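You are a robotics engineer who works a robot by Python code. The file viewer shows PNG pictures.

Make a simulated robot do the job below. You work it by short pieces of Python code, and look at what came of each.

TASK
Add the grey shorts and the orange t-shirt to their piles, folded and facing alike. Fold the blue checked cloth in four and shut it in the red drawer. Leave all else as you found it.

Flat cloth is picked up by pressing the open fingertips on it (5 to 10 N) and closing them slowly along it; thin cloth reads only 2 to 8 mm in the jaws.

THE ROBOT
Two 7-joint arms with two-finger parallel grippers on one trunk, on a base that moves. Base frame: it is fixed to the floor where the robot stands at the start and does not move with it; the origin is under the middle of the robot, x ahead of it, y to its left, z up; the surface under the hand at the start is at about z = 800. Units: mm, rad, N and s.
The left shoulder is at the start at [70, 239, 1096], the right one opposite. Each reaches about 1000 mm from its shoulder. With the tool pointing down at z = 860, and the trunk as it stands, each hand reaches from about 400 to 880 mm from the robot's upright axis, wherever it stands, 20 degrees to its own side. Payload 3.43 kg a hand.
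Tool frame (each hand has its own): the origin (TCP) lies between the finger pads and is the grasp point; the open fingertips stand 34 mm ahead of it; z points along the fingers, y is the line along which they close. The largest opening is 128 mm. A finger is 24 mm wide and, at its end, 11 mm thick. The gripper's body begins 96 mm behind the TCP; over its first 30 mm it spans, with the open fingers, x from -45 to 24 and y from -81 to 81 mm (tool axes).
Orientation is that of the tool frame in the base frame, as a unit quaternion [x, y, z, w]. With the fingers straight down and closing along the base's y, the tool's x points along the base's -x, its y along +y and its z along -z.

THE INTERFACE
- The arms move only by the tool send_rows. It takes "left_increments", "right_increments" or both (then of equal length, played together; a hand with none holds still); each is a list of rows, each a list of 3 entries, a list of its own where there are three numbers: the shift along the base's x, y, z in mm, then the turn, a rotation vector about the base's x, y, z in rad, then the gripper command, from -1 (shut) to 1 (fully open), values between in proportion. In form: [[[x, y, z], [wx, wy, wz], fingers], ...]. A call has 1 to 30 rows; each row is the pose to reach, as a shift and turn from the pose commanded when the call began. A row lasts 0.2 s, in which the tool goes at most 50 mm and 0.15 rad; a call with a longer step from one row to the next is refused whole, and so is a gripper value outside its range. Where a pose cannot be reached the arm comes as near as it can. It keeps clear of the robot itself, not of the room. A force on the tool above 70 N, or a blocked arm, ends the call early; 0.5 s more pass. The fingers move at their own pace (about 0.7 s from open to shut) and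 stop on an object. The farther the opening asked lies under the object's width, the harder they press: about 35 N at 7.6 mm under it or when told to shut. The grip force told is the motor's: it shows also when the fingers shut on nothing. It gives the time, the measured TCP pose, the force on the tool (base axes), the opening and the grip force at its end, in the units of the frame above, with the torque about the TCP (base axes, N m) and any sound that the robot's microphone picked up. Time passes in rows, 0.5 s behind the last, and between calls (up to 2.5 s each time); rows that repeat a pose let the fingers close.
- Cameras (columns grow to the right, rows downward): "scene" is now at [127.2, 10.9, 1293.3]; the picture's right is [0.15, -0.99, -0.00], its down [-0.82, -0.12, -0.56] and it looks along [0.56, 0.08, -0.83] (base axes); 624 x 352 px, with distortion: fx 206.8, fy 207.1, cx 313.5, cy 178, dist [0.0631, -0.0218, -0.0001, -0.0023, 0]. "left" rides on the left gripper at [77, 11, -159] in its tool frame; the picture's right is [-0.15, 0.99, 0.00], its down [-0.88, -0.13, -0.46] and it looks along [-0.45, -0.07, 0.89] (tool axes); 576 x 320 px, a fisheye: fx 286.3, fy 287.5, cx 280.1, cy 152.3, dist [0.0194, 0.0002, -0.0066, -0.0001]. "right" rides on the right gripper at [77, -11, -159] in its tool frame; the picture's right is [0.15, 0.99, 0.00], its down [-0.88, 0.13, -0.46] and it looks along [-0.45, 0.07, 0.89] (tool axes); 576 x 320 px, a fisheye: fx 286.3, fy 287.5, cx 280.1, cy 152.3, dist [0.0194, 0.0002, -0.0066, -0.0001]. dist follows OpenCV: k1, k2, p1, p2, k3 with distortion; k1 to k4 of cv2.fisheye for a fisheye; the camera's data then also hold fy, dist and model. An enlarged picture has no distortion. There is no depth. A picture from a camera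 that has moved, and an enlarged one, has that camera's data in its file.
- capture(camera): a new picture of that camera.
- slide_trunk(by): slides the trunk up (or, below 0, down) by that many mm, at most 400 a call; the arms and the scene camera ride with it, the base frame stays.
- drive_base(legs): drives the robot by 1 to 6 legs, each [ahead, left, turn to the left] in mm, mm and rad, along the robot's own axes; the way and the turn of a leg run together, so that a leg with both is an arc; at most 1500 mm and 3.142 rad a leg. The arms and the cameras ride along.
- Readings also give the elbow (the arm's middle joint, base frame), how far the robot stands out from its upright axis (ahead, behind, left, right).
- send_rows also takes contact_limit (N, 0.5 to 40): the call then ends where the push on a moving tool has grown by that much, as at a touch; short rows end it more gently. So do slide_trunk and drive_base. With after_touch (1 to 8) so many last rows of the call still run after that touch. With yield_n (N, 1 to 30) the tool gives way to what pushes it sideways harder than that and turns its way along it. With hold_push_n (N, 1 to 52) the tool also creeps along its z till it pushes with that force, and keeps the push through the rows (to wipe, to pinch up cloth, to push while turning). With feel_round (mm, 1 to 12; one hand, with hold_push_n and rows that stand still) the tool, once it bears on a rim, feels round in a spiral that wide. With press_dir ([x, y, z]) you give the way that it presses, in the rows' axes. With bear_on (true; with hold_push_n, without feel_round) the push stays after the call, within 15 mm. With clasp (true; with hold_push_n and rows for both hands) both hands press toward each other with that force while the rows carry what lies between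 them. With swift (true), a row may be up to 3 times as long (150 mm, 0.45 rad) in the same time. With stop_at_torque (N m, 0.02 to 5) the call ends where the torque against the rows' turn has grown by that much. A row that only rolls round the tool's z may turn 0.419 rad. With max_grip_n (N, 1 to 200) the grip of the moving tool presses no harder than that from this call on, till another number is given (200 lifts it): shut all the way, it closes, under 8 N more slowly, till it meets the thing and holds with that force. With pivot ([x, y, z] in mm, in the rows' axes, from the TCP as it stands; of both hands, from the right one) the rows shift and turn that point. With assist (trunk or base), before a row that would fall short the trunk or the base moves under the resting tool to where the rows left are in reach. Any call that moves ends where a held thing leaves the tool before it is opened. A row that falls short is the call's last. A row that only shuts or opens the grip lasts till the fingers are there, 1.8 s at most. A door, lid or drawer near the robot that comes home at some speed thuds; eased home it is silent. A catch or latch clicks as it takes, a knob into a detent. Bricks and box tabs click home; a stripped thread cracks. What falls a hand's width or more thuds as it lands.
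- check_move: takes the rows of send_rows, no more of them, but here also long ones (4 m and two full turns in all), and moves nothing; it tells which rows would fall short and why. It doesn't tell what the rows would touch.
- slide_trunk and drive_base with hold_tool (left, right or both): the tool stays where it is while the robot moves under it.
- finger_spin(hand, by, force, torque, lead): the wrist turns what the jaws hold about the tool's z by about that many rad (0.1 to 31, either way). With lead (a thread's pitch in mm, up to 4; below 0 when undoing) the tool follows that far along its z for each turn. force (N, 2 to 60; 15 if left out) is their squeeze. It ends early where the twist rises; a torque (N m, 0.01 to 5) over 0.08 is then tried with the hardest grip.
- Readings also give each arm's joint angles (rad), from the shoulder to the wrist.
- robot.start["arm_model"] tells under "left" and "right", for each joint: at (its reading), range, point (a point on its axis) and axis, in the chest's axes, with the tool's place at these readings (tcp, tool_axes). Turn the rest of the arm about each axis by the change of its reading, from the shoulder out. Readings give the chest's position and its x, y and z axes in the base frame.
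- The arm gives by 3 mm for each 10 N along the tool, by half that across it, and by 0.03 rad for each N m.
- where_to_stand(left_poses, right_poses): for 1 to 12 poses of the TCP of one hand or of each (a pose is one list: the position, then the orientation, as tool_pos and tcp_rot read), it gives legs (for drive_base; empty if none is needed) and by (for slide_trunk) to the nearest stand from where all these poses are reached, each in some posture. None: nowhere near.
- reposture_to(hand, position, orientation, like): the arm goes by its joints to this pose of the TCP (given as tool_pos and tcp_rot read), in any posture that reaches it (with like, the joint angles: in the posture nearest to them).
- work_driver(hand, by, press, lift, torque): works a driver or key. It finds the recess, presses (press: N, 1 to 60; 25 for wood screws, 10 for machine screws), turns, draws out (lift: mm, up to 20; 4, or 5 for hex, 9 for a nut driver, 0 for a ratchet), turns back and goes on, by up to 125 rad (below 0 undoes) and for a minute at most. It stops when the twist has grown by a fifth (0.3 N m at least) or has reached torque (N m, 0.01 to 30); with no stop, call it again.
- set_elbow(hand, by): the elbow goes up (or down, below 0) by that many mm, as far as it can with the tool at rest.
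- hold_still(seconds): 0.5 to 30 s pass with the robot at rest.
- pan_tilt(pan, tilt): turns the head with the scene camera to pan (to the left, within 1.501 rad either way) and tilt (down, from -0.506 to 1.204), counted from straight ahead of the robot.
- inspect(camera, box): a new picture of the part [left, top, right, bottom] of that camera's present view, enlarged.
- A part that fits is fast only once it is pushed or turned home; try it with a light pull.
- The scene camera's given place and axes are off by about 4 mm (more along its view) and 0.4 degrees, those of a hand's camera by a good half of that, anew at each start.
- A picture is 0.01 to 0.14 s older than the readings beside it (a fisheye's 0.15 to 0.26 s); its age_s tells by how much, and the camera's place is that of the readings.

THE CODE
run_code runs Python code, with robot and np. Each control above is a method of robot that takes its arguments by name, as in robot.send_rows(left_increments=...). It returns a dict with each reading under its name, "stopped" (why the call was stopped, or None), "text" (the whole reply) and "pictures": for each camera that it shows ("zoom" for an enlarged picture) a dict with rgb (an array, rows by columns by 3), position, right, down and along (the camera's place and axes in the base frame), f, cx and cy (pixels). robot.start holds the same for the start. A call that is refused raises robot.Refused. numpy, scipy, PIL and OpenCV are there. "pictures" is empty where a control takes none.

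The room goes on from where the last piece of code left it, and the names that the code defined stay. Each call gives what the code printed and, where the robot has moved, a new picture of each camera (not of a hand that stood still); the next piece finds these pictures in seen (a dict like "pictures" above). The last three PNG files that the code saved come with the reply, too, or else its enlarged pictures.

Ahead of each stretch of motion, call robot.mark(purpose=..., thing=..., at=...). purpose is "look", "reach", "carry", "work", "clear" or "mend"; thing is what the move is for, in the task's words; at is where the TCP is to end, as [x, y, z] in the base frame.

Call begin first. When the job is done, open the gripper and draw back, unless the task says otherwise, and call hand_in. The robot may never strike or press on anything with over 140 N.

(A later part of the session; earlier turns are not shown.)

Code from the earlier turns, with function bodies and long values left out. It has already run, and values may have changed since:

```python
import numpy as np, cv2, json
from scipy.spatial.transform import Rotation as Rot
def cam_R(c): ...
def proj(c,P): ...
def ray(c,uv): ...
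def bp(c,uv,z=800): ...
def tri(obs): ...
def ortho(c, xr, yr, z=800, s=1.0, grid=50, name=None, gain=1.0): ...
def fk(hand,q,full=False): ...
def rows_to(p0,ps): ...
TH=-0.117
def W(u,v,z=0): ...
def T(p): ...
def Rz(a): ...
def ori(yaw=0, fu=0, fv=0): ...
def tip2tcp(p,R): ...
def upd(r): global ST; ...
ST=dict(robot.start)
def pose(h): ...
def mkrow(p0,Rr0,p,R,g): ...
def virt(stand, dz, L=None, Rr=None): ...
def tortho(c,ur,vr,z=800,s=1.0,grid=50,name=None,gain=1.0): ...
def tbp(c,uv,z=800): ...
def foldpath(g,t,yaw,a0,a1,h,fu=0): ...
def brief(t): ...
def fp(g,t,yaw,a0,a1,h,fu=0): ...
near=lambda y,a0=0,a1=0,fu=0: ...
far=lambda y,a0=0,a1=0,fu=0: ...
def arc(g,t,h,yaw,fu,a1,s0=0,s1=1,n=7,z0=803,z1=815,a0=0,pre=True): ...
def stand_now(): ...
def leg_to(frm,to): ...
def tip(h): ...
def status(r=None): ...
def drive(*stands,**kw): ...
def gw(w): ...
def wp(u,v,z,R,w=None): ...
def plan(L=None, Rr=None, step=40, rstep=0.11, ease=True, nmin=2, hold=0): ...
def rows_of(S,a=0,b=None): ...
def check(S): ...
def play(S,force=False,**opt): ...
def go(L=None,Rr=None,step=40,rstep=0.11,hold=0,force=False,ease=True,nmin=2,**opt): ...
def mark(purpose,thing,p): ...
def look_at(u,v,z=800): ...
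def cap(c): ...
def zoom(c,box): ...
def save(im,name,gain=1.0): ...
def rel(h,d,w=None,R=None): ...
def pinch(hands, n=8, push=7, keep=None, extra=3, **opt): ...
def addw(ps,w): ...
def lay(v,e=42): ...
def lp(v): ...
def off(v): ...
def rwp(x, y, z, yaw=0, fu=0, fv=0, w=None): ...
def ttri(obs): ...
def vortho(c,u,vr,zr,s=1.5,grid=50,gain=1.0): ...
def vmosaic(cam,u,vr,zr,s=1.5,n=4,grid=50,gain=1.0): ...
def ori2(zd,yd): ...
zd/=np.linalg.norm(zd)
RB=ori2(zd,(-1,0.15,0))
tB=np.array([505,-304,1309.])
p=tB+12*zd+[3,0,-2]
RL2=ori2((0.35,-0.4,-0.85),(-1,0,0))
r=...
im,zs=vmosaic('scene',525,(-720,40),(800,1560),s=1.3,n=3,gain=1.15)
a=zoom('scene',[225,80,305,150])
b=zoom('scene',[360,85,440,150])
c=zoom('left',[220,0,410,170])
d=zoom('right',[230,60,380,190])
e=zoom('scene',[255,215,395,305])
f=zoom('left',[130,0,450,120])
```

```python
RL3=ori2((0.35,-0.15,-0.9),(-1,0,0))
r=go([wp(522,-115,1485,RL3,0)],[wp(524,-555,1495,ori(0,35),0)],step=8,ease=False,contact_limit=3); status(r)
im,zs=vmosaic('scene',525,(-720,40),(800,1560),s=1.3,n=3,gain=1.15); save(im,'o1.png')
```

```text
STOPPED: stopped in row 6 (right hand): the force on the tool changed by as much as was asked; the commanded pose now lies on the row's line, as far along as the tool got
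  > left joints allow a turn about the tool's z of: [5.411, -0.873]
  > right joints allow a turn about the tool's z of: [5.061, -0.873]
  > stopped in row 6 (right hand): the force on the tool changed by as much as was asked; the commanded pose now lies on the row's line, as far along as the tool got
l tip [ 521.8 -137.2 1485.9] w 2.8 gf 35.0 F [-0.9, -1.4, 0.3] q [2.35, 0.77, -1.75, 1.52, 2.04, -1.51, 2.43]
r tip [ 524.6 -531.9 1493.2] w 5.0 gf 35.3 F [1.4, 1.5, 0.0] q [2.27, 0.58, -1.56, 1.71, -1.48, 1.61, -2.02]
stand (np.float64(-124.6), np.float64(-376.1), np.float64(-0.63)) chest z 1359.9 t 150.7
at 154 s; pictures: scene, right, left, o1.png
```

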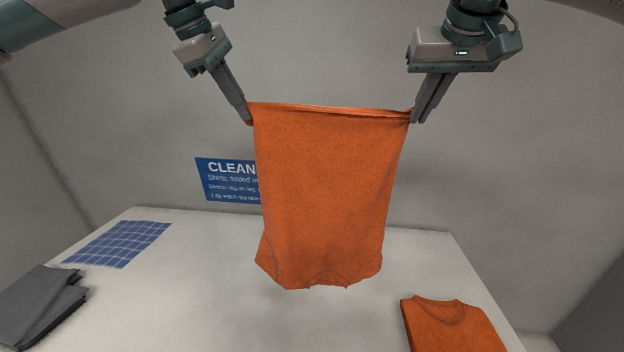

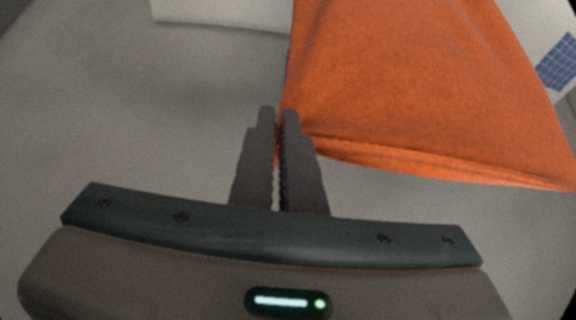

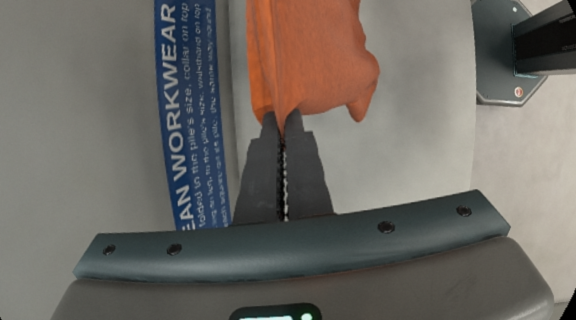

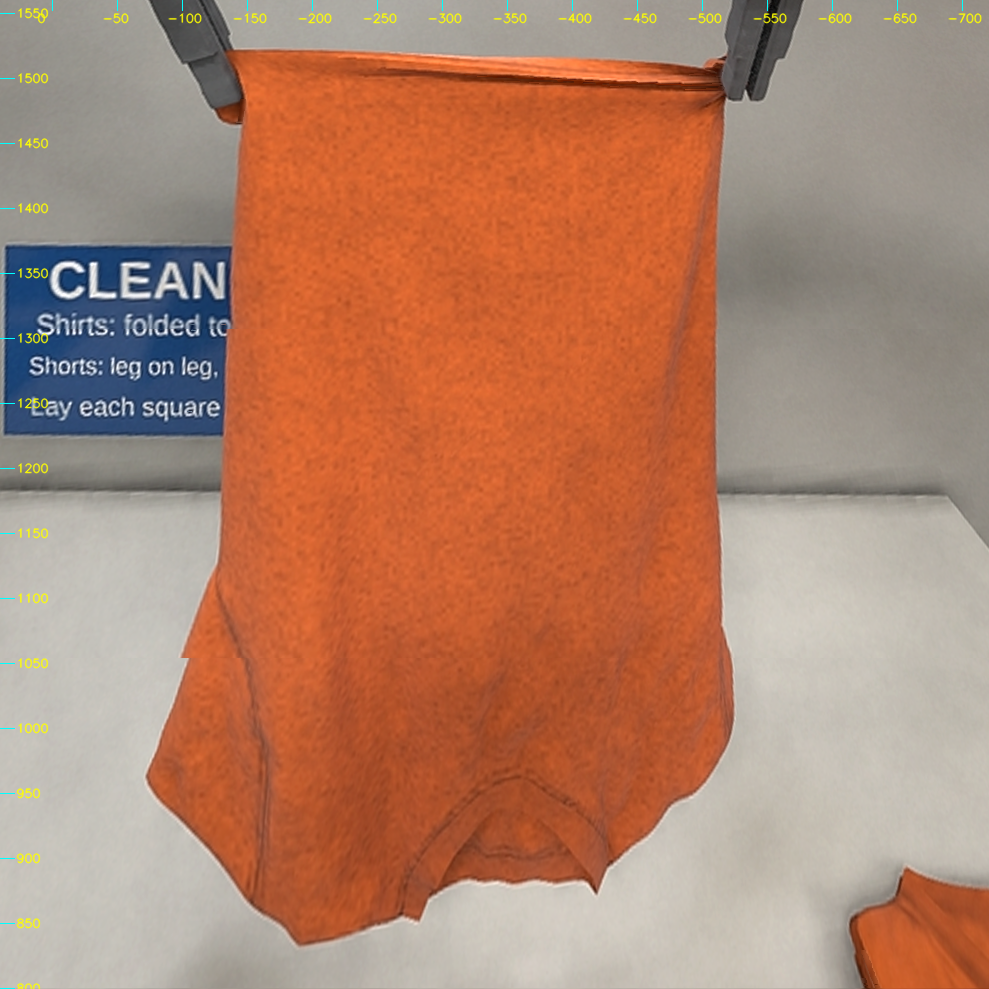

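```python
Ls=[wp(522,-142,1486,RL3,0)]*3
Rs=[wp(524,-520,1495,ori(-55,25),0),wp(524,-522,1500,ori(-115,15),0),wp(524,-535,1505,ori(-175,10),0)]
r=go(Ls,Rs,rstep=0.135,hold=3); status(r)
c=cap('scene'); save(zoom('scene',[225,70,445,305]),'z1.png',1.15); save(zoom('scene',[360,85,440,150]),'z2.png',1.15)
```

```text
> left joints allow a turn about the tool's z of: [5.411, -0.873]
  > right joints allow a turn about the tool's z of: [2.618, -3.665]
l tip [ 521.3 -141.9 1486.5] w 2.8 gf 35.5 F [-0.3, 1.0, 0.4] q [2.37, 0.72, -1.77, 1.53, 1.99, -1.56, 2.44]
r tip [ 523.7 -535.4 1505.2] w 4.7 gf 34.8 F [0.9, -0.4, -1.0] q [2.37, 0.37, -1.84, 1.18, -1.01, 1.77, 0.69]
stand (np.float64(-124.6), np.float64(-376.1), np.float64(-0.63)) chest z 1360.2 t 159.9
at 161 s; pictures: scene, right, left, z1.png, z2.png
```

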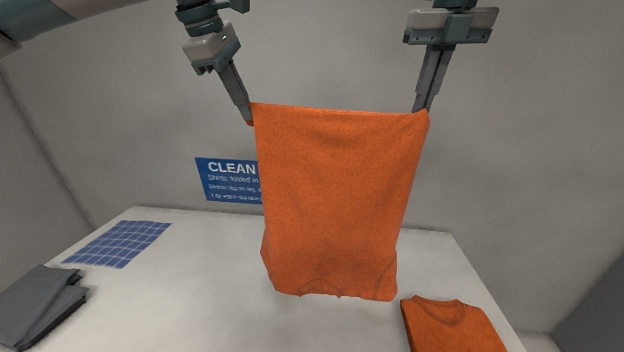

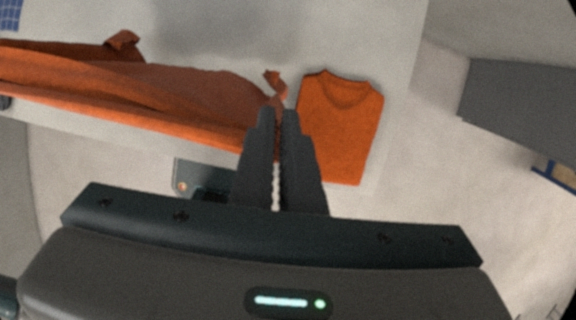

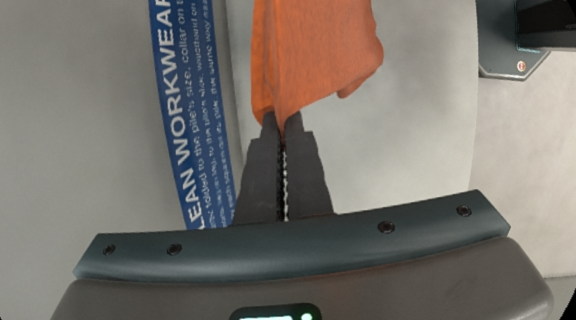

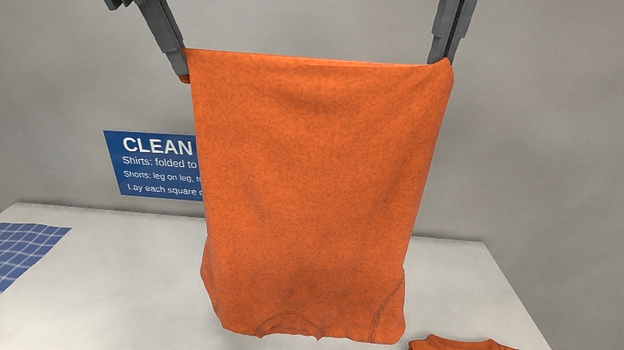

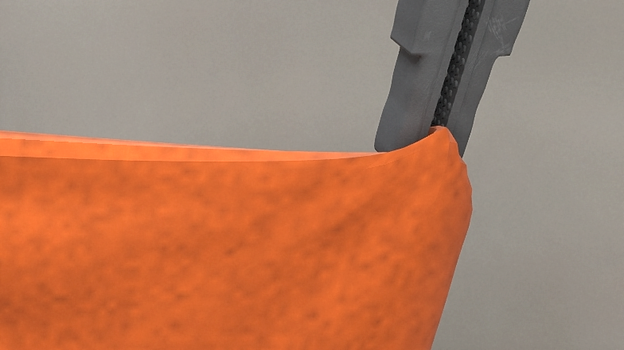

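```python
def laypath(v0=300,uc=535,half=208,ztop=1470,fs=(-15,-10,5,20,35),fuL=18,fuR=-8):
    L=[];Rr=[]
    for (dv,z),f in zip([(0,ztop),(-30,1400),(-240,1190),(-450,985),(-630,822)],fs):
        L.append(wp(uc+half,v0+dv,z-10,ori(0,fuL,f),0)); Rr.append(wp(uc-half,v0+dv,z,ori(90,fuR,f),0))
    return L,Rr
def virt2(stand,dz,L,Rr):
    # lead-in turns the right hand clockwise so that the check follows the real way
    sx=W(stand[0],stand[1]); sh=TH+np.radians(stand[2]); cx,cy,ch=ST['robot x, y, heading']; M=Rz(ch-sh)
    f=lambda ps:[(M@(p-sx)+[cx,cy,-dz],M@R,0) for p,R,*_ in ps]
    return check(plan(f(L),f(Rr),step=45,rstep=0.14))
for stand in [(-30,130,-45),(-30,60,-35),(0,130,-45),(0,200,-50),(0,60,-45),(0,0,-35)]:
    print(stand)
    for dz in (-100,-200):
        for fs in [(0,0,0,0,10),(20,15,5,0,0)]:
            print('   ',dz,fs,virt2(stand,dz,*laypath(fs=fs)))
```

```text
(-30, 130, -45)
    -100 (0, 0, 0, 0, 10) l[8,9,10,11,12,13,14,15,30] joint 1, 6 at its end (1 is  13.0/0.035 | r[7,8,9,10,11,12,13,14,15,16,17,18,19,20,21] would meet the robot 22.0/0.017
    -100 (20, 15, 5, 0, 0) l[8,9,10,11,12,13,14,15] joint 1, 6 at its end (1 is  7.0/0.017 | r[8,9,10,11,12,13,14,15,16,17,18,19,20] would meet the robot 42.0/0.07
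    -200 (0, 0, 0, 0, 10) l[7,8,9,10,11,12,13,14,15,30] joint 1, 6 at its end (1 is  13.0/0.017 | r[6,7,8,9,10,11,12,13,14,15,16,17,18,19,20] would meet the robot 7.0/0.0
    -200 (20, 15, 5, 0, 0) l[7,8,9,10,11,12,13,14,15] joint 1, 3, 6 at its end (1  12.0/0.035 | r[7,8,9,10,11,12,13,14,15,16,17,18,19] would meet the robot 46.0/0.052
(-30, 60, -35)
    -100 (0, 0, 0, 0, 10) l[30] is stretched 30.0/0.017 | r[6,7,8,9,10,11,12,13,14,15,16,17,18,19,20,21] would meet the robot 11.0/0.017
    -100 (20, 15, 5, 0, 0) r[7,8,9,10,11,12,13,14,15,16,17,18,19,20] would meet the robot 32.0/0.052
    -200 (0, 0, 0, 0, 10) l[30] is stretched 9.0/0.0 | r[6,7,8,9,10,11,12,13,14,15,16,17,18,19,20] would meet the robot 42.0/0.052
    -200 (20, 15, 5, 0, 0) l[8,9,10,11,12,13] joint 3, 6 at its end (1 is  12.0/0.035 | r[6,7,8,9,10,11,12,13,14,15,16,17,18,19] would meet the robot 30.0/0.035
(0, 130, -45)
    -100 (0, 0, 0, 0, 10) l[8,9,10,11,12,13,14,15,30] joint 1, 6 at its end (1 is  32.0/0.087 | r[8,9,10,11,12,13,14,15,16,17,18,19,20] would meet the robot 57.0/0.07
    -100 (20, 15, 5, 0, 0) l[7,8,9,10,11,12,13,14,15] joint 1, 6 at its end (1 is  5.0/0.017 | r[8,9,10,11,12,13,14,15,16,17,18] would meet the robot 9.0/0.017
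    -200 (0, 0, 0, 0, 10) l[7,8,9,10,11,12,13,14,15,16,17] joint 1, 6 at its end (1 is  35.0/0.052 | r[7,8,9,10,11,12,13,14,15,16,17,18] would meet the robot 56.0/0.052
    -200 (20, 15, 5, 0, 0) l[7,8,9,10,11,12,13,14,15,16,17] joint 1, 6 at its end (1 is  29.0/0.07 | r[7,8,9,10,11,12,13,14,15,16,17] would meet the robot 15.0/0.017
(0, 200, -50)
    -100 (0, 0, 0, 0, 10) l[7,8,9,10,11,12,13,14,15,29,30] joint 1, 6 at its end (1 is  8.0/0.017 | r[8,9,10,11,12,13,14,15,16,17,18] would meet the robot 14.0/0.017
    -100 (20, 15, 5, 0, 0) l[7,8,9,10,11,12,13,14,15,30] joint 1, 6 at its end (1 is  5.0/0.017 | r[9,10,11,12,13,14,15,16] would meet the robot 18.0/0.035
    -200 (0, 0, 0, 0, 10) l[6,7,8,9,10,11,12,13,14,15,16,30] joint 1, 6 at its end (1 is  3.0/0.0 | r[7,8,9,10,11,12,13,14,15,16,17] joint 1, 6 at its end (1 is  12.0/0.017
    -200 (20, 15, 5, 0, 0) l[7,8,9,10,11,12,13,14,15,16] joint 1, 6 at its end (1 is  43.0/0.105 | r[7,8,9,10,11,12,13,14,15,16,17] joint 6 at its end (1 is at  8.0/0.017
(0, 60, -45)
    -100 (0, 0, 0, 0, 10) l[7,8,9,10,11,12,13,14,15,16,17,18] joint 1, 6 at its end (1 is  42.0/0.07 | r[7,8,9,10,11,12,13,14,15,16,17,18,19,20,21,22,23,24] would meet the robot 31.0/0.035
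    -100 (20, 15, 5, 0, 0) l[6,7,8,9,10,11,12,13,14,15,16,17,18] joint 1, 6 at its end (1 is  3.0/0.0 | r[7,8,9,10,11,12,13,14,15,16,17,18,19,20,21,22,23] would meet the robot 7.0/0.0
    -200 (0, 0, 0, 0, 10) l[6,7,8,9,10,11,12,13,14,15,16,17,18] joint 1, 6 at its end (1 is  31.0/0.035 | r[6,7,8,9,10,11,12,13,14,15,16,17,18,19,20,21] would meet the robot 11.0/0.017
    -200 (20, 15, 5, 0, 0) l[6,7,8,9,10,11,12,13,14,15,16,17,18] joint 1, 6 at its end (1 is  24.0/0.035 | r[7,8,9,10,11,12,13,14,15,16,17,18,19,20] would meet the robot 48.0/0.052
(0, 0, -35)
    -100 (0, 0, 0, 0, 10) l[9,10,11,12,13,14,15,16] joint 1, 6 at its end (1 is  12.0/0.035 | r[7,8,9,10,11,12,13,14,15,16,17,18,19,20,21,22,23] would meet the robot 76.0/0.087
    -100 (20, 15, 5, 0, 0) l[9,10,11,12,13,14,15,16] joint 1, 6 at its end (1 is  7.0/0.017 | r[7,8,9,10,11,12,13,14,15,16,17,18,19,20,21,22,23] would meet the robot 52.0/0.07
    -200 (0, 0, 0, 0, 10) l[9,10,11,12,13,14,15,16] joint 1, 6 at its end (1 is  29.0/0.105 | r[6,7,8,9,10,11,12,13,14,15,16,17,18,19,20,21] would meet the robot 57.0/0.052
    -200 (20, 15, 5, 0, 0) l[8,9,10,11,12,13,14,15,16] joint 1, 3, 6 at its end (1  29.0/0.087 | r[6,7,8,9,10,11,12,13,14,15,16,17,18,19,20] would meet the robot 15.0/0.017
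at 161 s; pictures: scene
```

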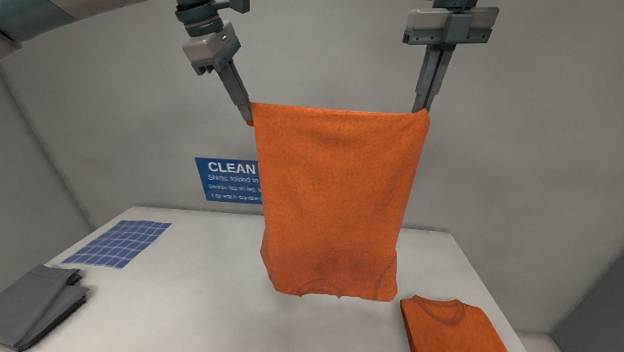

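```python
def lp2(pts,uc=535,half=208,fuL=18,fuR=-5):
    return [wp(uc+half,v,z-10,ori(0,fuL,f),0) for v,z,f in pts],[wp(uc-half,v,z,ori(90,fuR,f),0) for v,z,f in pts]
H1=[(300,1490,0),(280,1420,0),(130,1270,0),(-20,1120,0)]
H2=[(-20,1120,0),(-200,945,15),(-330,825,30)]
for sv in (330,400,470):
    for su,hd in [(-30,-45),(-60,-45),(-40,-55)]:
        print('1st',su,sv,hd,virt2((su,sv,hd),0,*lp2(H1)))
for sv in (0,70,140,220):
    for su,hd in [(-30,-45),(-30,-35),(-40,-55)]:
        print('2nd',su,sv,hd,virt2((su,sv,hd),0,*lp2(H2)))
```

```text
1st -30 330 -45 OK
1st -60 330 -45 r[13,14,15,16,17,18] would meet the robot 20.0/0.087
1st -40 330 -55 r[12,13,14,15,16,17,18,19,20,21,22,23] would meet the robot 14.0/0.035
1st -30 400 -45 OK
1st -60 400 -45 OK
1st -40 400 -55 r[13,14,15,16,17,18] would meet the robot 7.0/0.017
1st -30 470 -45 OK
1st -60 470 -45 l[29,30] is stretched 21.0/0.0
1st -40 470 -55 OK
2nd -30 0 -45 l[29,30] is stretched 16.0/0.017 | r[15] would meet the robot 7.0/0.017
2nd -30 0 -35 l[28,29,30] is stretched 27.0/0.035
2nd -40 0 -55 l[30] is stretched 13.0/0.017 | r[12,13,14,15,16,17,18,19,20,21] would meet the robot 29.0/0.035
2nd -30 70 -45 l[27,28,29,30] is stretched 9.0/0.017
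2nd -30 70 -35 l[26,27,28,29,30] is stretched 16.0/0.017
2nd -40 70 -55 l[28,29,30] is stretched 4.0/0.0 | r[15,17,18] would meet the robot 22.0/0.035
2nd -30 140 -45 l[26,27,28,29,30] is stretched 26.0/0.035
2nd -30 140 -35 l[24,25,26,27,28,29,30] is stretched 5.0/0.0
2nd -40 140 -55 l[27,28,29,30] is stretched 23.0/0.035
2nd -30 220 -45 l[24,25,26,27,28,29,30] is stretched 21.0/0.017
2nd -30 220 -35 l[22,23,24,25,26,27,28,29,30] is stretched 25.0/0.017
2nd -40 220 -55 l[25,26,27,28,29,30] is stretched 20.0/0.035 | r[29,30] is stretched 12.0/0.017
at 161 s; pictures: scene
```

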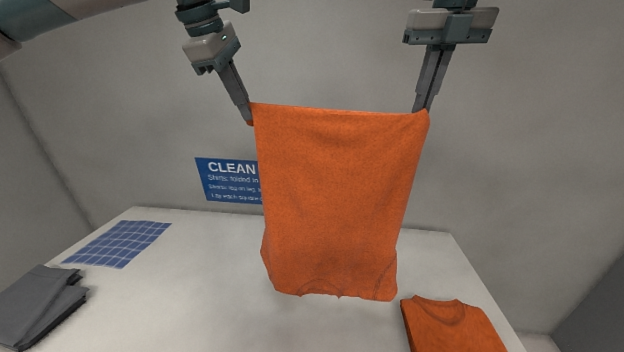

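```python
for dz in (-180,-260):
    for sv in (50,100,150):
        print('2nd',dz,sv,virt2((-30,sv,-45),dz,*lp2(H2)))
print('1st',virt2((-30,380,-45),0,*lp2(H1)))
```

```text
2nd -180 50 l[29,30] is stretched 24.0/0.035
2nd -180 100 l[28,29,30] is stretched 46.0/0.07
2nd -180 150 l[26,27,28,29,30] is stretched 6.0/0.0
2nd -260 50 l[29,30] is stretched 15.0/0.017
2nd -260 100 l[28,29,30] is stretched 41.0/0.052
2nd -260 150 l[26,27,28,29,30] is stretched 9.0/0.017
1st OK
at 161 s; pictures: scene
```

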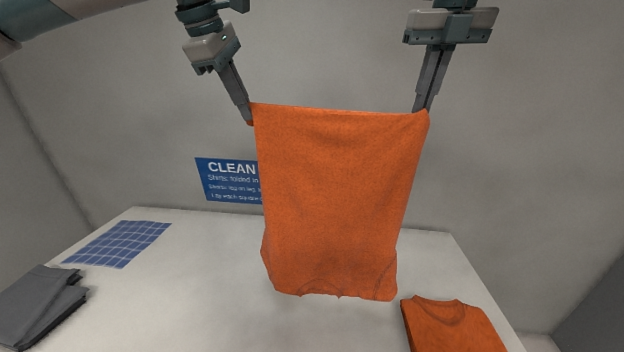

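```python
def lp3(pts,uc=530,half=208,fuL=22,fuR=-5):
    return [wp(uc+half,v,z-8,ori(0,fuL,fl),0) for v,z,fl,fr in pts],[wp(uc-half,v,z,ori(90,fuR,fr),0) for v,z,fl,fr in pts]
H1=[(300,1490,0,0),(280,1420,0,0),(130,1270,0,0),(-40,1100,0,5)]
H2=[(-40,1100,0,5),(-200,945,6,20),(-330,825,12,30),(-380,860,0,25)]
for dz in (-120,-200):
    for sv in (0,40,80):
        print('2nd',dz,sv,virt2((-30,sv,-45),dz,*lp3(H2)))
for dz in (0,-120): print('1st',dz,virt2((-30,380,-45),dz,*lp3(H1)))
```

```text
2nd -120 0 OK
2nd -120 40 OK
2nd -120 80 OK
2nd -200 0 OK
2nd -200 40 OK
2nd -200 80 OK
1st 0 OK
1st -120 OK
at 161 s; pictures: scene
```

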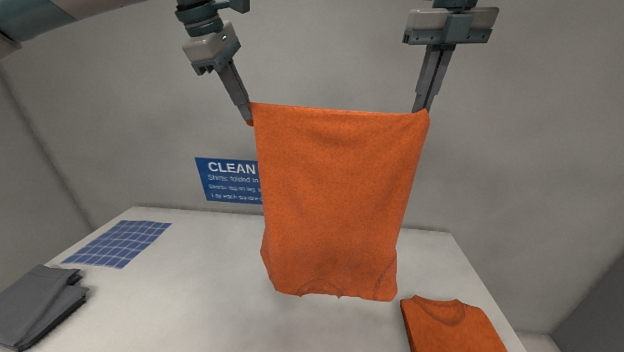

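```python
mark('work','orange t-shirt',W(530,300,1490))
r=drive((-40,390,-45)); status(r)
r=look_at(530,200,1000)
L,Rr=lp3(H1)
def pairmid(a0,b0,a1,b1,f):
    # keeps the spacing while the pair turns
    c=(a0+b0)/2*(1-f)+(a1+b1)/2*f; d0=a0-b0; d1=a1-b1; d=d0*(1-f)+d1*f
    d*= (np.linalg.norm(d0)*(1-f)+np.linalg.norm(d1)*f)/np.linalg.norm(d); return c+d/2,c-d/2
from scipy.spatial.transform import Slerp
def slerp(Ra,Rb,f): return Slerp([0,1],Rot.from_matrix([Ra,Rb]))(f).as_matrix()
def pairpath(Lw,Rw,n=3):
    a0,b0=tip('left'),tip('right'); a1=T(Lw[0]+34*Lw[1][:,2]); b1=T(Rw[0]+34*Rw[1][:,2]); A=[];B=[]
    for f in np.linspace(0,1,n+1)[1:]:
        a,b=pairmid(a0,b0,a1,b1,f); A.append(wp(*a,slerp(pose('left')[1],Lw[1],f),0)); B.append(wp(*b,slerp(pose('right')[1],Rw[1],f),0))
    return A,B
L,Rr=lp3(H1,half=204)
A,B=pairpath(L[0],Rr[0])
r=go(A,B,step=25,hold=3); status(r)
```

```text
> cut short: leg 1
l tip [ 590.6   93.9 1486.8] w 2.8 gf 35.1 F [0.2, 1.0, 0.2] q [2.37, 0.71, -1.77, 1.52, 1.99, -1.56, 2.44]
r tip [ 313.7 -184.9 1504.1] w 4.7 gf 34.8 F [0.3, -0.5, -1.0] q [2.37, 0.37, -1.84, 1.18, -1.01, 1.77, 0.69]
stand (np.float64(-24.2), np.float64(385.9), np.float64(-45.72)) chest z 1360.2 t 165.0
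  > left joints allow a turn about the tool's z of: [4.189, -1.745]
  > right joints allow a turn about the tool's z of: [1.047, -5.585]
l tip [ 734.   300.8 1482.1] w 2.8 gf 35.2 F [-0.1, 0.8, -1.0] q [2.49, 0.9, -1.93, 1.5, 1.7, -1.9, 1.26]
r tip [ 325.9  300.2 1489.8] w 4.3 gf 34.6 F [0.4, -0.2, -1.1] q [2.7, -0.19, -1.73, 1.31, -0.36, 1.64, 2.18]
stand (np.float64(-24.2), np.float64(386.0), np.float64(-45.72)) chest z 1360.0 t 173.6
at 174 s; pictures: scene, right, left
```

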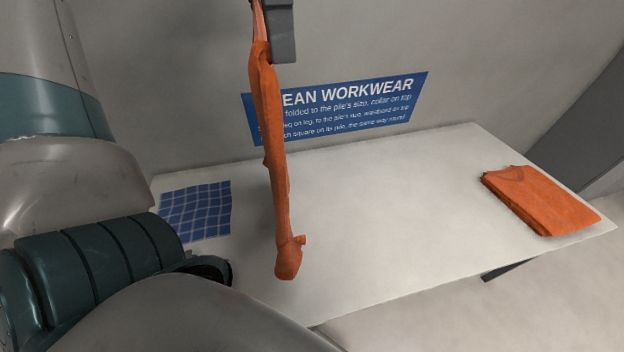

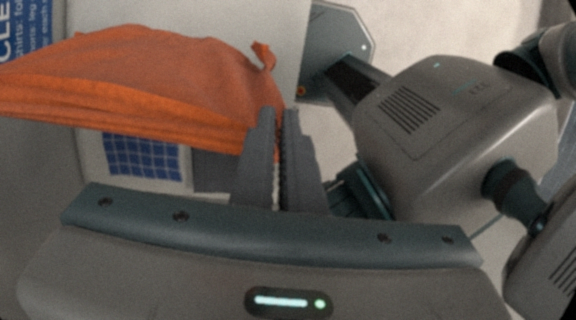

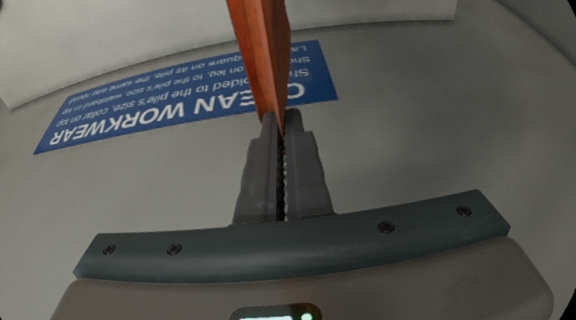

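```python
print({k:v for k,v in ST.items() if k not in('arm_model','text') and not k.startswith(('left_','right_'))})
a=zoom('right',[230,0,420,150]); save(a,'z1.png',1.2)
b=zoom('scene',[225,130,345,290]); save(b,'z2.png',1.2)
```

```text
{'stopped': None, 'time': 173.6, 'trunk travel left (down, up)': [-841.0, 99.0], 'robot x, y, heading': [21.0, 386.2, -0.915], 'stands out': [620.0, 300.0, 640.0, 310.0], 'chest position': [23.1, 387.1, 1360.0], 'chest axes': [[0.6099, -0.7925, -0.003], [0.7925, 0.6099, -0.0025], [0.0039, -0.0009, 1.0]], 'head pan, tilt': [0.534, 0.831], 'pictures': {'scene': {'position': array([ 127.2,   10.9, 1293.3]), 'right': array([ 1.458e-01, -9.893e-01, -3.000e-04]), 'down': array([-0.8171, -0.1202, -0.5639]), 'along': array([ 0.5578,  0.0825, -0.8259]), 'f': 206.8, 'cx': 313.5, 'cy': 178.0, 'fy': 207.1, 'dist': array([ 0.0631, -0.0218, -0.0001, -0.0023,  0.    ]), 'model': 'radial', 'age_s': 0.075, 'rgb': array([[[ 20,  30,  31],
        [ 25,  35,  35],
        [ 37,  48,  47],
        ...,
        [128, 123, 116],
        [127, 122, 115],
        [130, 124, 119]],

       [[ 21,  31,  31],
        [ 34,  44,  44],
        [ 36,  46,  46],
        ...,
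        [129, 123, 116],
        [128, 124, 116],
        [130, 125, 118]],

       [[ 39,  48,  49],
        [ 37,  46,  48],
        [ 37,  46,  46],
        ...,
        [127, 123, 116],
        [128, 124, 116],
        [129, 125, 116]],

       ...,

       [[127, 124, 116],
        [128, 126, 118],
        [130, 126, 120],
        ...,
        [ 32,  31,  29],
        [ 33,  32,  31],
        [ 33,  34,  32]],

       [[129, 126, 118],
        [130, 127, 119],
        [131, 127, 120],
        ...,
        [ 32,  32,  29],
        [ 31,  31,  29],
        [ 31,  31,  29]],

       [[131, 128, 120],
        [131, 127, 121],
        [131, 127, 121],
        ...,
        [ 46,  46,  43],
        [ 44,  44,  43],
        [ 35,  34,  33]]], shape=(352, 624, 3), dtype=uint8)}, 'right': {'position': array([ 421.4, -169.5, 1206.7]), 'right': array([-0.1445,  0.9895, -0.0022]), 'down': array([0.8811, 0.1297, 0.4548]), 'along': array([ 0.4503,  0.0638, -0.8906]), 'f': 286.3, 'cx': 280.1, 'cy': 152.3, 'fy': 287.5, 'dist': array([ 0.0194,  0.0002, -0.0066, -0.0001]), 'model': 'fisheye', 'age_s': 0.201, 'rgb': array([[[114,  53,  20],
        [109,  47,  19],
        [103,  44,  20],
        ...,
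        [  1,   1,   0],
        [  3,   3,   1],
        [  2,   0,   0]],

       [[119,  55,  23],
        [111,  48,  20],
        [105,  47,  21],
        ...,
        [  1,   2,   0],
        [  1,   3,   0],
        [  2,   2,   1]],

       [[117,  50,  19],
        [112,  48,  19],
        [107,  47,  21],
        ...,
        [  1,   1,   0],
        [  0,   0,   0],
        [  0,   1,   0]],

       ...,

       [[ 85,  81,  75],
        [107, 104,  96],
        [117, 112, 106],
        ...,
        [  4,   2,   2],
        [  1,   2,   1],
        [  1,   0,   0]],

       [[ 62,  58,  53],
        [ 94,  90,  85],
        [114, 108, 103],
        ...,
        [  2,   2,   1],
        [  2,   1,   1],
        [  0,   0,   0]],

       [[ 39,  35,  31],
        [ 81,  78,  74],
        [106, 102,  97],
        ...,
        [  1,   3,   1],
        [  2,   1,   1],
        [  0,   0,   0]]], shape=(320, 576, 3), dtype=uint8)}, 'left': {'position': array([ 588. ,  296.2, 1175.6]), 'right': array([ 0.1464,  0.9892, -0.0018]), 'down': array([ 0.8809, -0.1295,  0.4552]), 'along': array([ 0.4502, -0.0683, -0.8904]), 'f': 286.3, 'cx': 280.1, 'cy': 152.3, 'fy': 287.5, 'dist': array([ 0.0194,  0.0002, -0.0066, -0.0001]), 'model': 'fisheye', 'age_s': 0.238, 'rgb': array([[[ 85,  87,  87],
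        [ 83,  85,  85],
        [ 82,  84,  84],
        ...,
        [  0,   0,   0],
        [  1,   0,   0],
        [  0,   0,   0]],

       [[ 84,  85,  86],
        [ 82,  84,  84],
        [ 83,  84,  84],
        ...,
        [  0,   0,   0],
        [  0,   0,   0],
        [  0,   0,   0]],

       [[ 84,  85,  86],
        [ 82,  84,  85],
        [ 83,  84,  85],
        ...,
        [  0,   0,   0],
        [  0,   0,   0],
        [  0,   0,   0]],

       ...,

       [[ 53,  67,  82],
        [ 74,  94, 115],
        [ 67,  89, 116],
        ...,
        [  0,   1,   1],
        [  0,   1,   0],
        [  0,   0,   0]],

       [[  6,  20,  36],
        [ 48,  68,  93],
        [ 44,  68, 100],
        ...,
        [  0,   0,   0],
        [  0,   0,   0],
        [  0,   0,   0]],

       [[  0,   2,  17],
        [ 12,  31,  55],
        [ 38,  63,  96],
        ...,
        [  0,   0,   0],
        [  0,   1,   0],
        [  0,   1,   1]]], shape=(320, 576, 3), dtype=uint8)}}, "left joints allow a turn about the tool's z of": [4.189, -1.745], "right joints allow a turn about the tool's z of": [1.047, -5.585], 'stopped in row 6 (right hand)': "the force on the tool changed by as much as was asked; the commanded pose now lies on the row's line, as far along as the tool got", 'cut short': 'leg 1'}
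at 177 s; pictures: z1.png, z2.png
```

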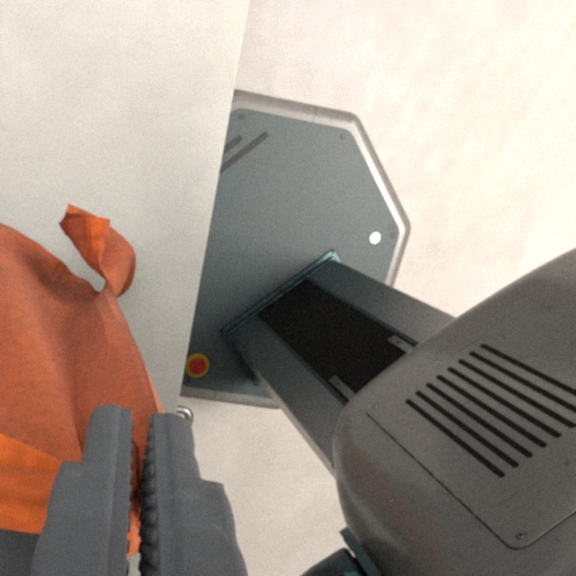

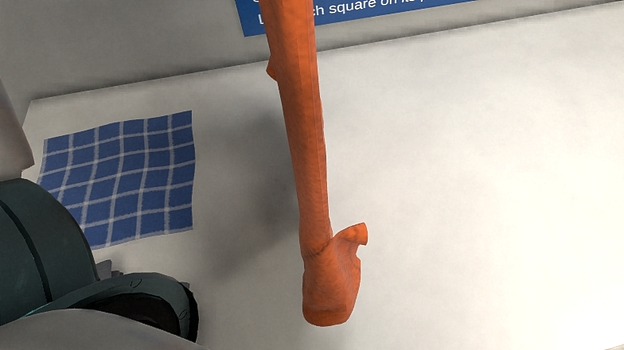

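```python
del ST['pictures']
H1=[(288,1440,0,0),(140,1285,0,0),(-40,1110,0,5)]
L,Rr=lp3(H1,half=206)
r=go(L,Rr,step=26); status(r)
```

```text
> left joints allow a turn about the tool's z of: [4.538, -1.396]
  > right joints allow a turn about the tool's z of: [1.396, -5.061]
l tip [ 735.8  -41.5 1102.3] w 2.8 gf 35.0 F [-0.3, 0.9, -0.9] q [1.76, 0.32, -2.02, 1.05, 1.53, -1.3, 1.55]
r tip [ 323.5  -40.7 1110.7] w 4.3 gf 35.1 F [0.2, 0.0, -0.5] q [2.09, 0.23, -2.25, 1.76, -0.97, 1.04, 1.92]
stand (np.float64(-24.2), np.float64(386.0), np.float64(-45.72)) chest z 1360.5 t 182.5
at 183 s; pictures: scene, right, left
```

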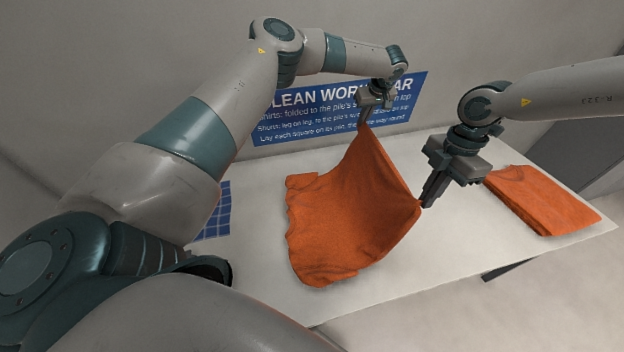

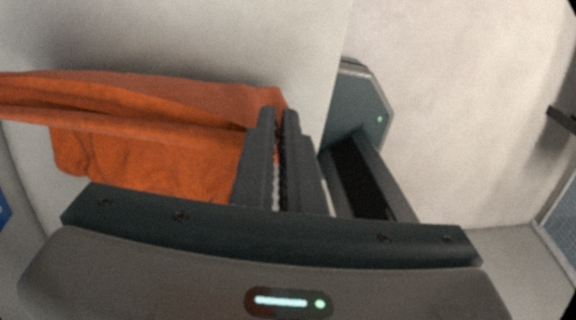

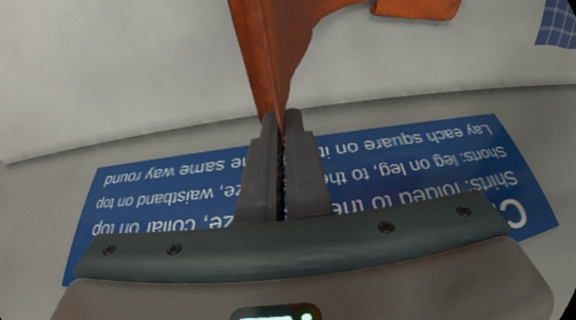

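```python
a=zoom('scene',[270,140,430,300]); save(a,'z1.png',1.15)
tortho(a,(180,900),(-150,420),z=805,s=1.4,name='o1.png',gain=1.2)
```

```text
at 183 s; pictures: z1.png, o1.png
```

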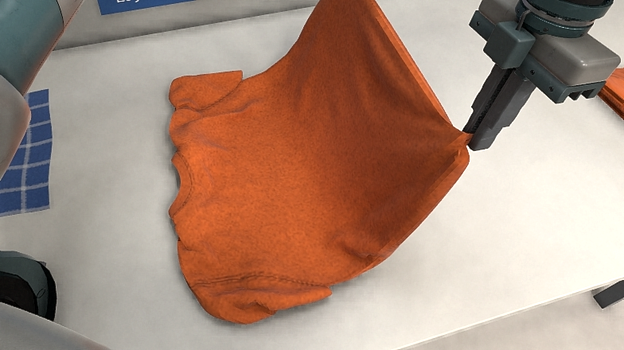

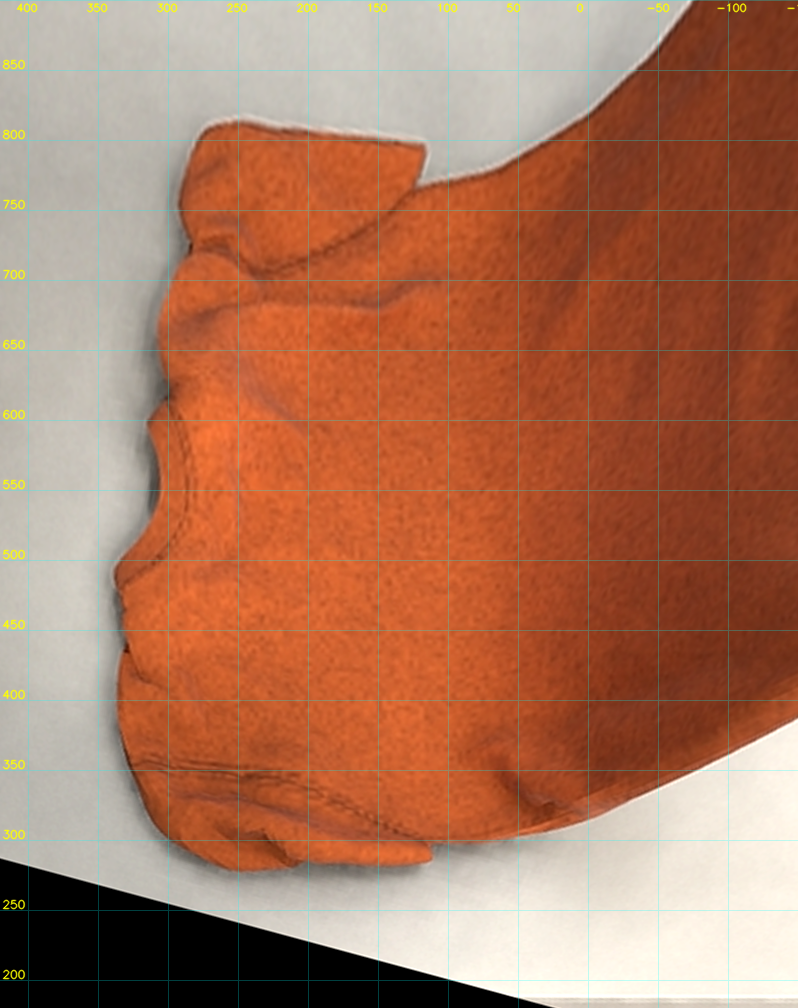

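```python
s=stand_now()
r=drive((s[0],s[1]-140,s[2])); print(r['text'][:200]); status(r)
a=zoom('scene',[270,140,430,300]); save(a,'z1.png',1.15)
tortho(a,(180,900),(-290,280),z=805,s=1.4,name='o1.png',gain=1.2)
```

```text
time: 185.1
left_tool_pos: [700.9, -265.7, 1133.5]
left_tcp_rot: [0.059, 0.98, -0.012, 0.191]
left_contact_force: [-0.5, 1.0, -1.0]
left_moment: [-0.18, 0.01, 0.02]
left_grip_width: 2.8
left_finger_fo
l tip [ 739.9 -182.1 1102. ] w 2.8 gf 35.0 F [-0.5, 1.0, -1.0] q [1.76, 0.32, -2.02, 1.05, 1.53, -1.3, 1.54]
r tip [ 327.5 -181.1 1110.9] w 4.3 gf 34.7 F [0.6, -0.4, -0.8] q [2.09, 0.23, -2.25, 1.76, -0.97, 1.04, 1.92]
stand (np.float64(-21.9), np.float64(249.5), np.float64(-45.78)) chest z 1360.5 t 185.1
at 186 s; pictures: scene, right, left, z1.png, o1.png
```

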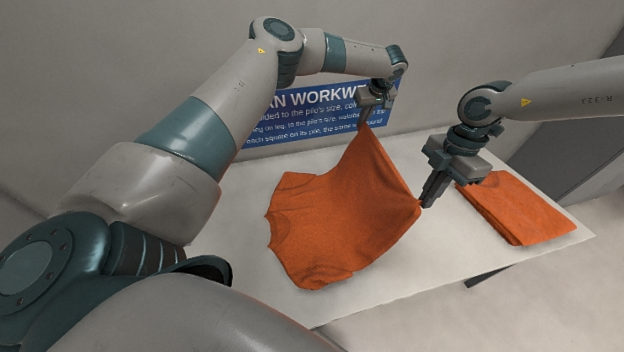

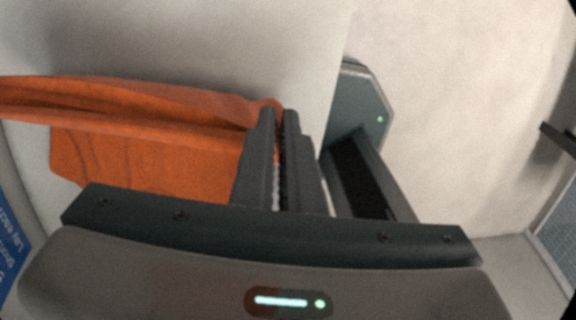

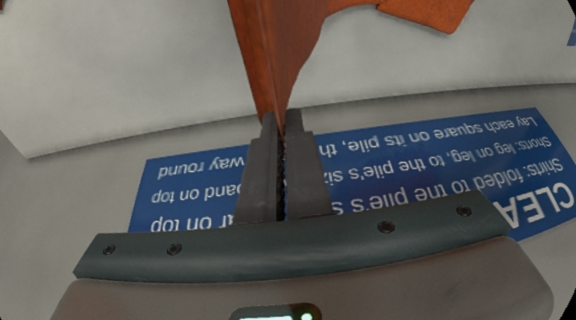

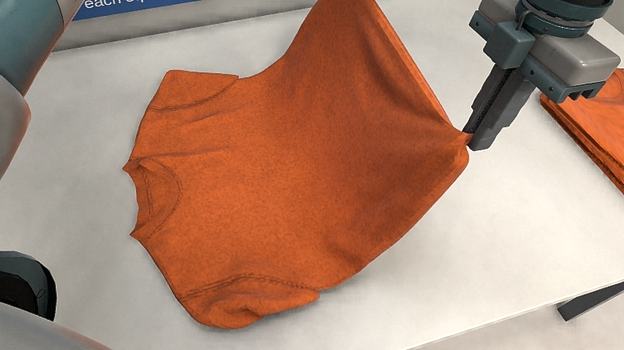

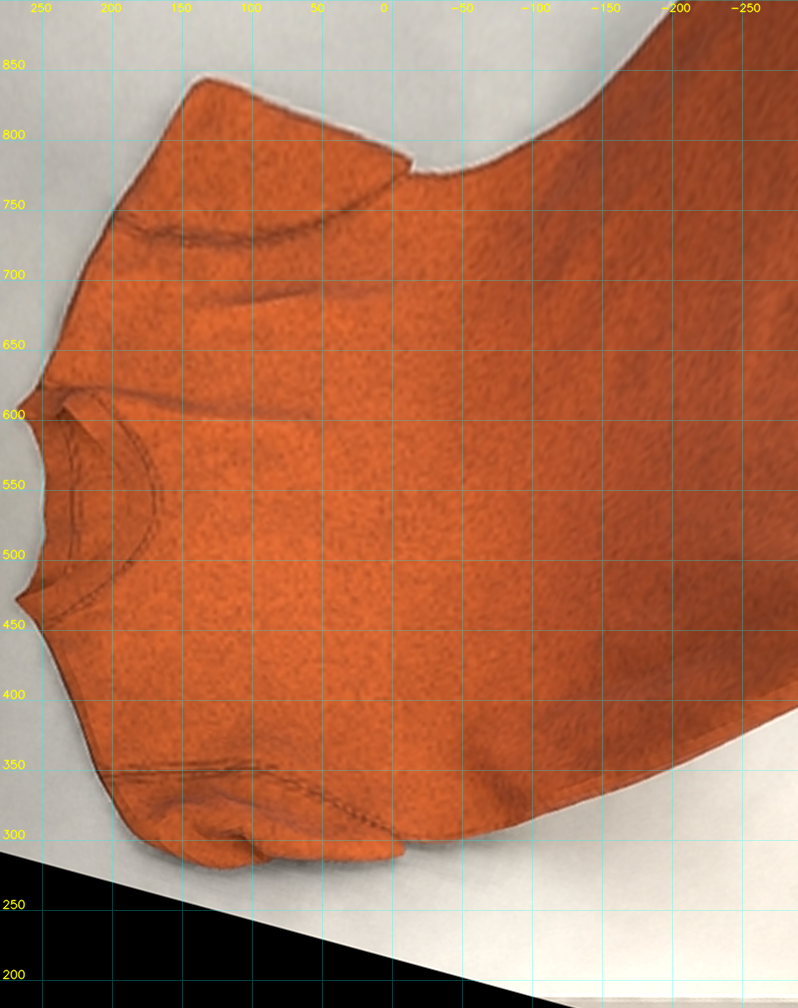

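```python
r=upd(robot.slide_trunk(by=-120)); status(r)
s=stand_now()
r=drive((-30,-10,-45),hold_tool='both'); status(r)
H2=[(-290,905,6,20),(-385,835,12,30)]
L,Rr=lp3(H2,uc=535,half=208)
print(check(plan(L,Rr,step=24)))
r=go(L,Rr,step=24); status(r)
r=look_at(540,-150)
```

```text
l tip [ 739.3 -182.2  982.2] w 2.8 gf 35.1 F [-0.4, 0.5, 0.0] q [1.76, 0.32, -2.02, 1.05, 1.53, -1.3, 1.54]
r tip [ 326.7 -181.6  991.8] w 4.3 gf 34.6 F [0.6, -0.2, -0.4] q [2.09, 0.23, -2.25, 1.76, -0.97, 1.04, 1.92]
stand (np.float64(-21.9), np.float64(249.4), np.float64(-45.78)) chest z 1240.5 t 188.0
l tip [ 742.4 -174.7  981.5] w 2.8 gf 35.0 F [-1.0, 0.7, -1.0] q [1.95, 0.91, -2.13, 1.8, 1.34, -1.3, 1.71]
r tip [ 330.5 -177.   991.2] w 4.3 gf 34.6 F [-0.1, -0.4, -0.6] q [2.2, -0.18, -2.08, 1.92, -0.9, 0.83, 2.43]
stand (np.float64(-31.2), np.float64(-7.9), np.float64(-44.69)) chest z 1240.0 t 194.0
OK
  > left joints allow a turn about the tool's z of: [4.363, -1.571]
  > right joints allow a turn about the tool's z of: [1.745, -4.712]
l tip [ 743.4 -386.2  826.7] w 2.8 gf 35.4 F [-1.3, 0.7, -1.2] q [1.52, 0.22, -2.09, 0.83, 1.47, -1.29, 1.48]
r tip [ 327.  -385.9  835.4] w 4.3 gf 35.5 F [0.3, 1.3, -0.8] q [1.63, 0.32, -2.15, 1.55, -0.86, 0.98, 1.62]
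stand (np.float64(-31.2), np.float64(-7.8), np.float64(-44.69)) chest z 1240.6 t 199.0
at 200 s; pictures: scene, right, left
```

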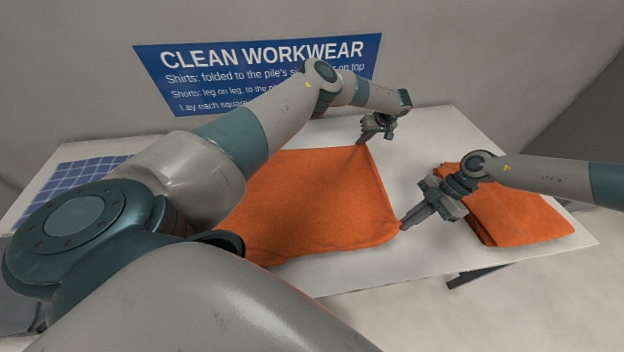

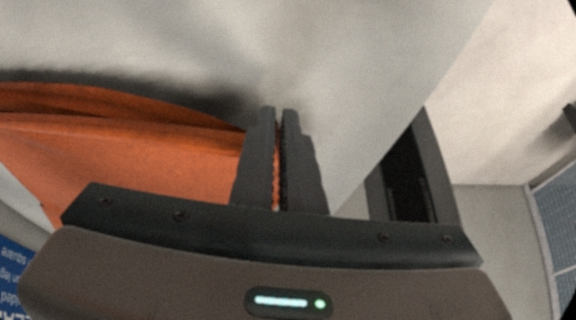

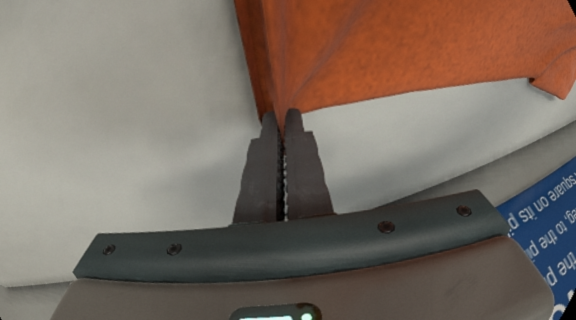

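```python
a=zoom('scene',[335,120,415,175]); b=zoom('scene',[350,195,430,260]); save(np.vstack([a['rgb'],b['rgb']]),'z1.png',1.15)
c=zoom('left',[210,50,360,180]); d=zoom('right',[160,50,330,200]); save(np.hstack([c['rgb'],d['rgb']]),'z2.png',1.15)
```

```text
at 200 s; pictures: z1.png, z2.png
```

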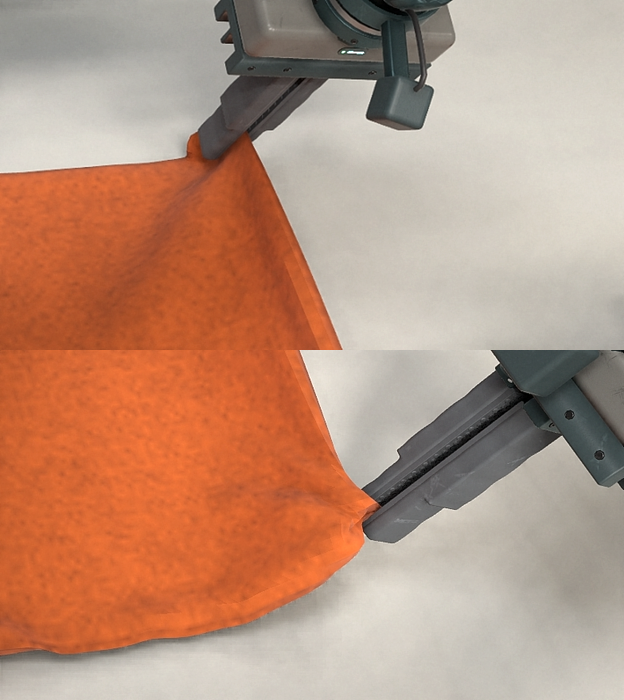

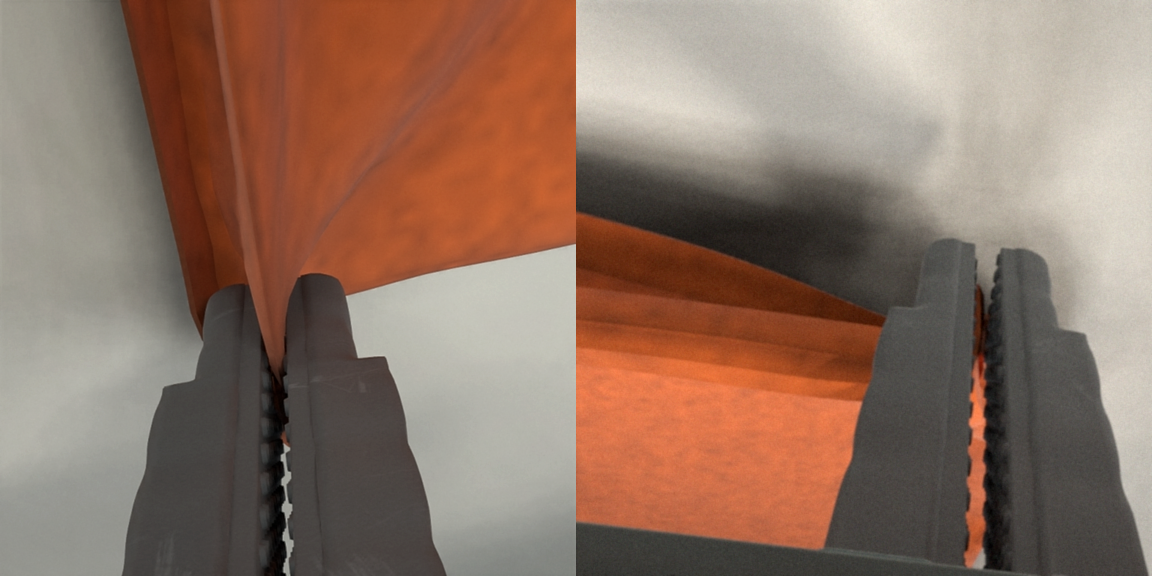

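```python
RLe=ori(0,22,14); RRe=ori(90,-3,32)
r=go([wp(743,-402,814,RLe,0)],[wp(328,-404,812,RRe,0)],step=12)
mark('clear','orange t-shirt',W(700,-430,950))
r=go([wp(743,-404,817,RLe,24)],[wp(328,-405,812,RRe,30)],hold=1)
r=go([wp(737,-432,850,ori(0,22,8),24),wp(700,-435,930,ori(0,20,0),30)],[wp(328,-440,835,RRe,30),wp(335,-450,930,ori(80,0,15),40)],step=22); status(r)
```

```text
> left joints allow a turn about the tool's z of: [4.538, -1.396]
  > right joints allow a turn about the tool's z of: [1.222, -5.061]
l tip [ 700.2 -433.7  930.2] w 29.8 gf 0.1 F [0.2, 0.6, -0.2] q [1.7, 0.31, -2.02, 1.12, 1.51, -1.26, 1.64]
r tip [ 335.5 -449.9  930.1] w 40.3 gf 0.0 F [-0.3, 0.3, -0.7] q [1.93, 0.34, -2.24, 1.7, -0.96, 0.93, 1.95]
stand (np.float64(-31.2), np.float64(-7.8), np.float64(-44.69)) chest z 1238.2 t 206.4
at 206 s; pictures: scene, right, left
```

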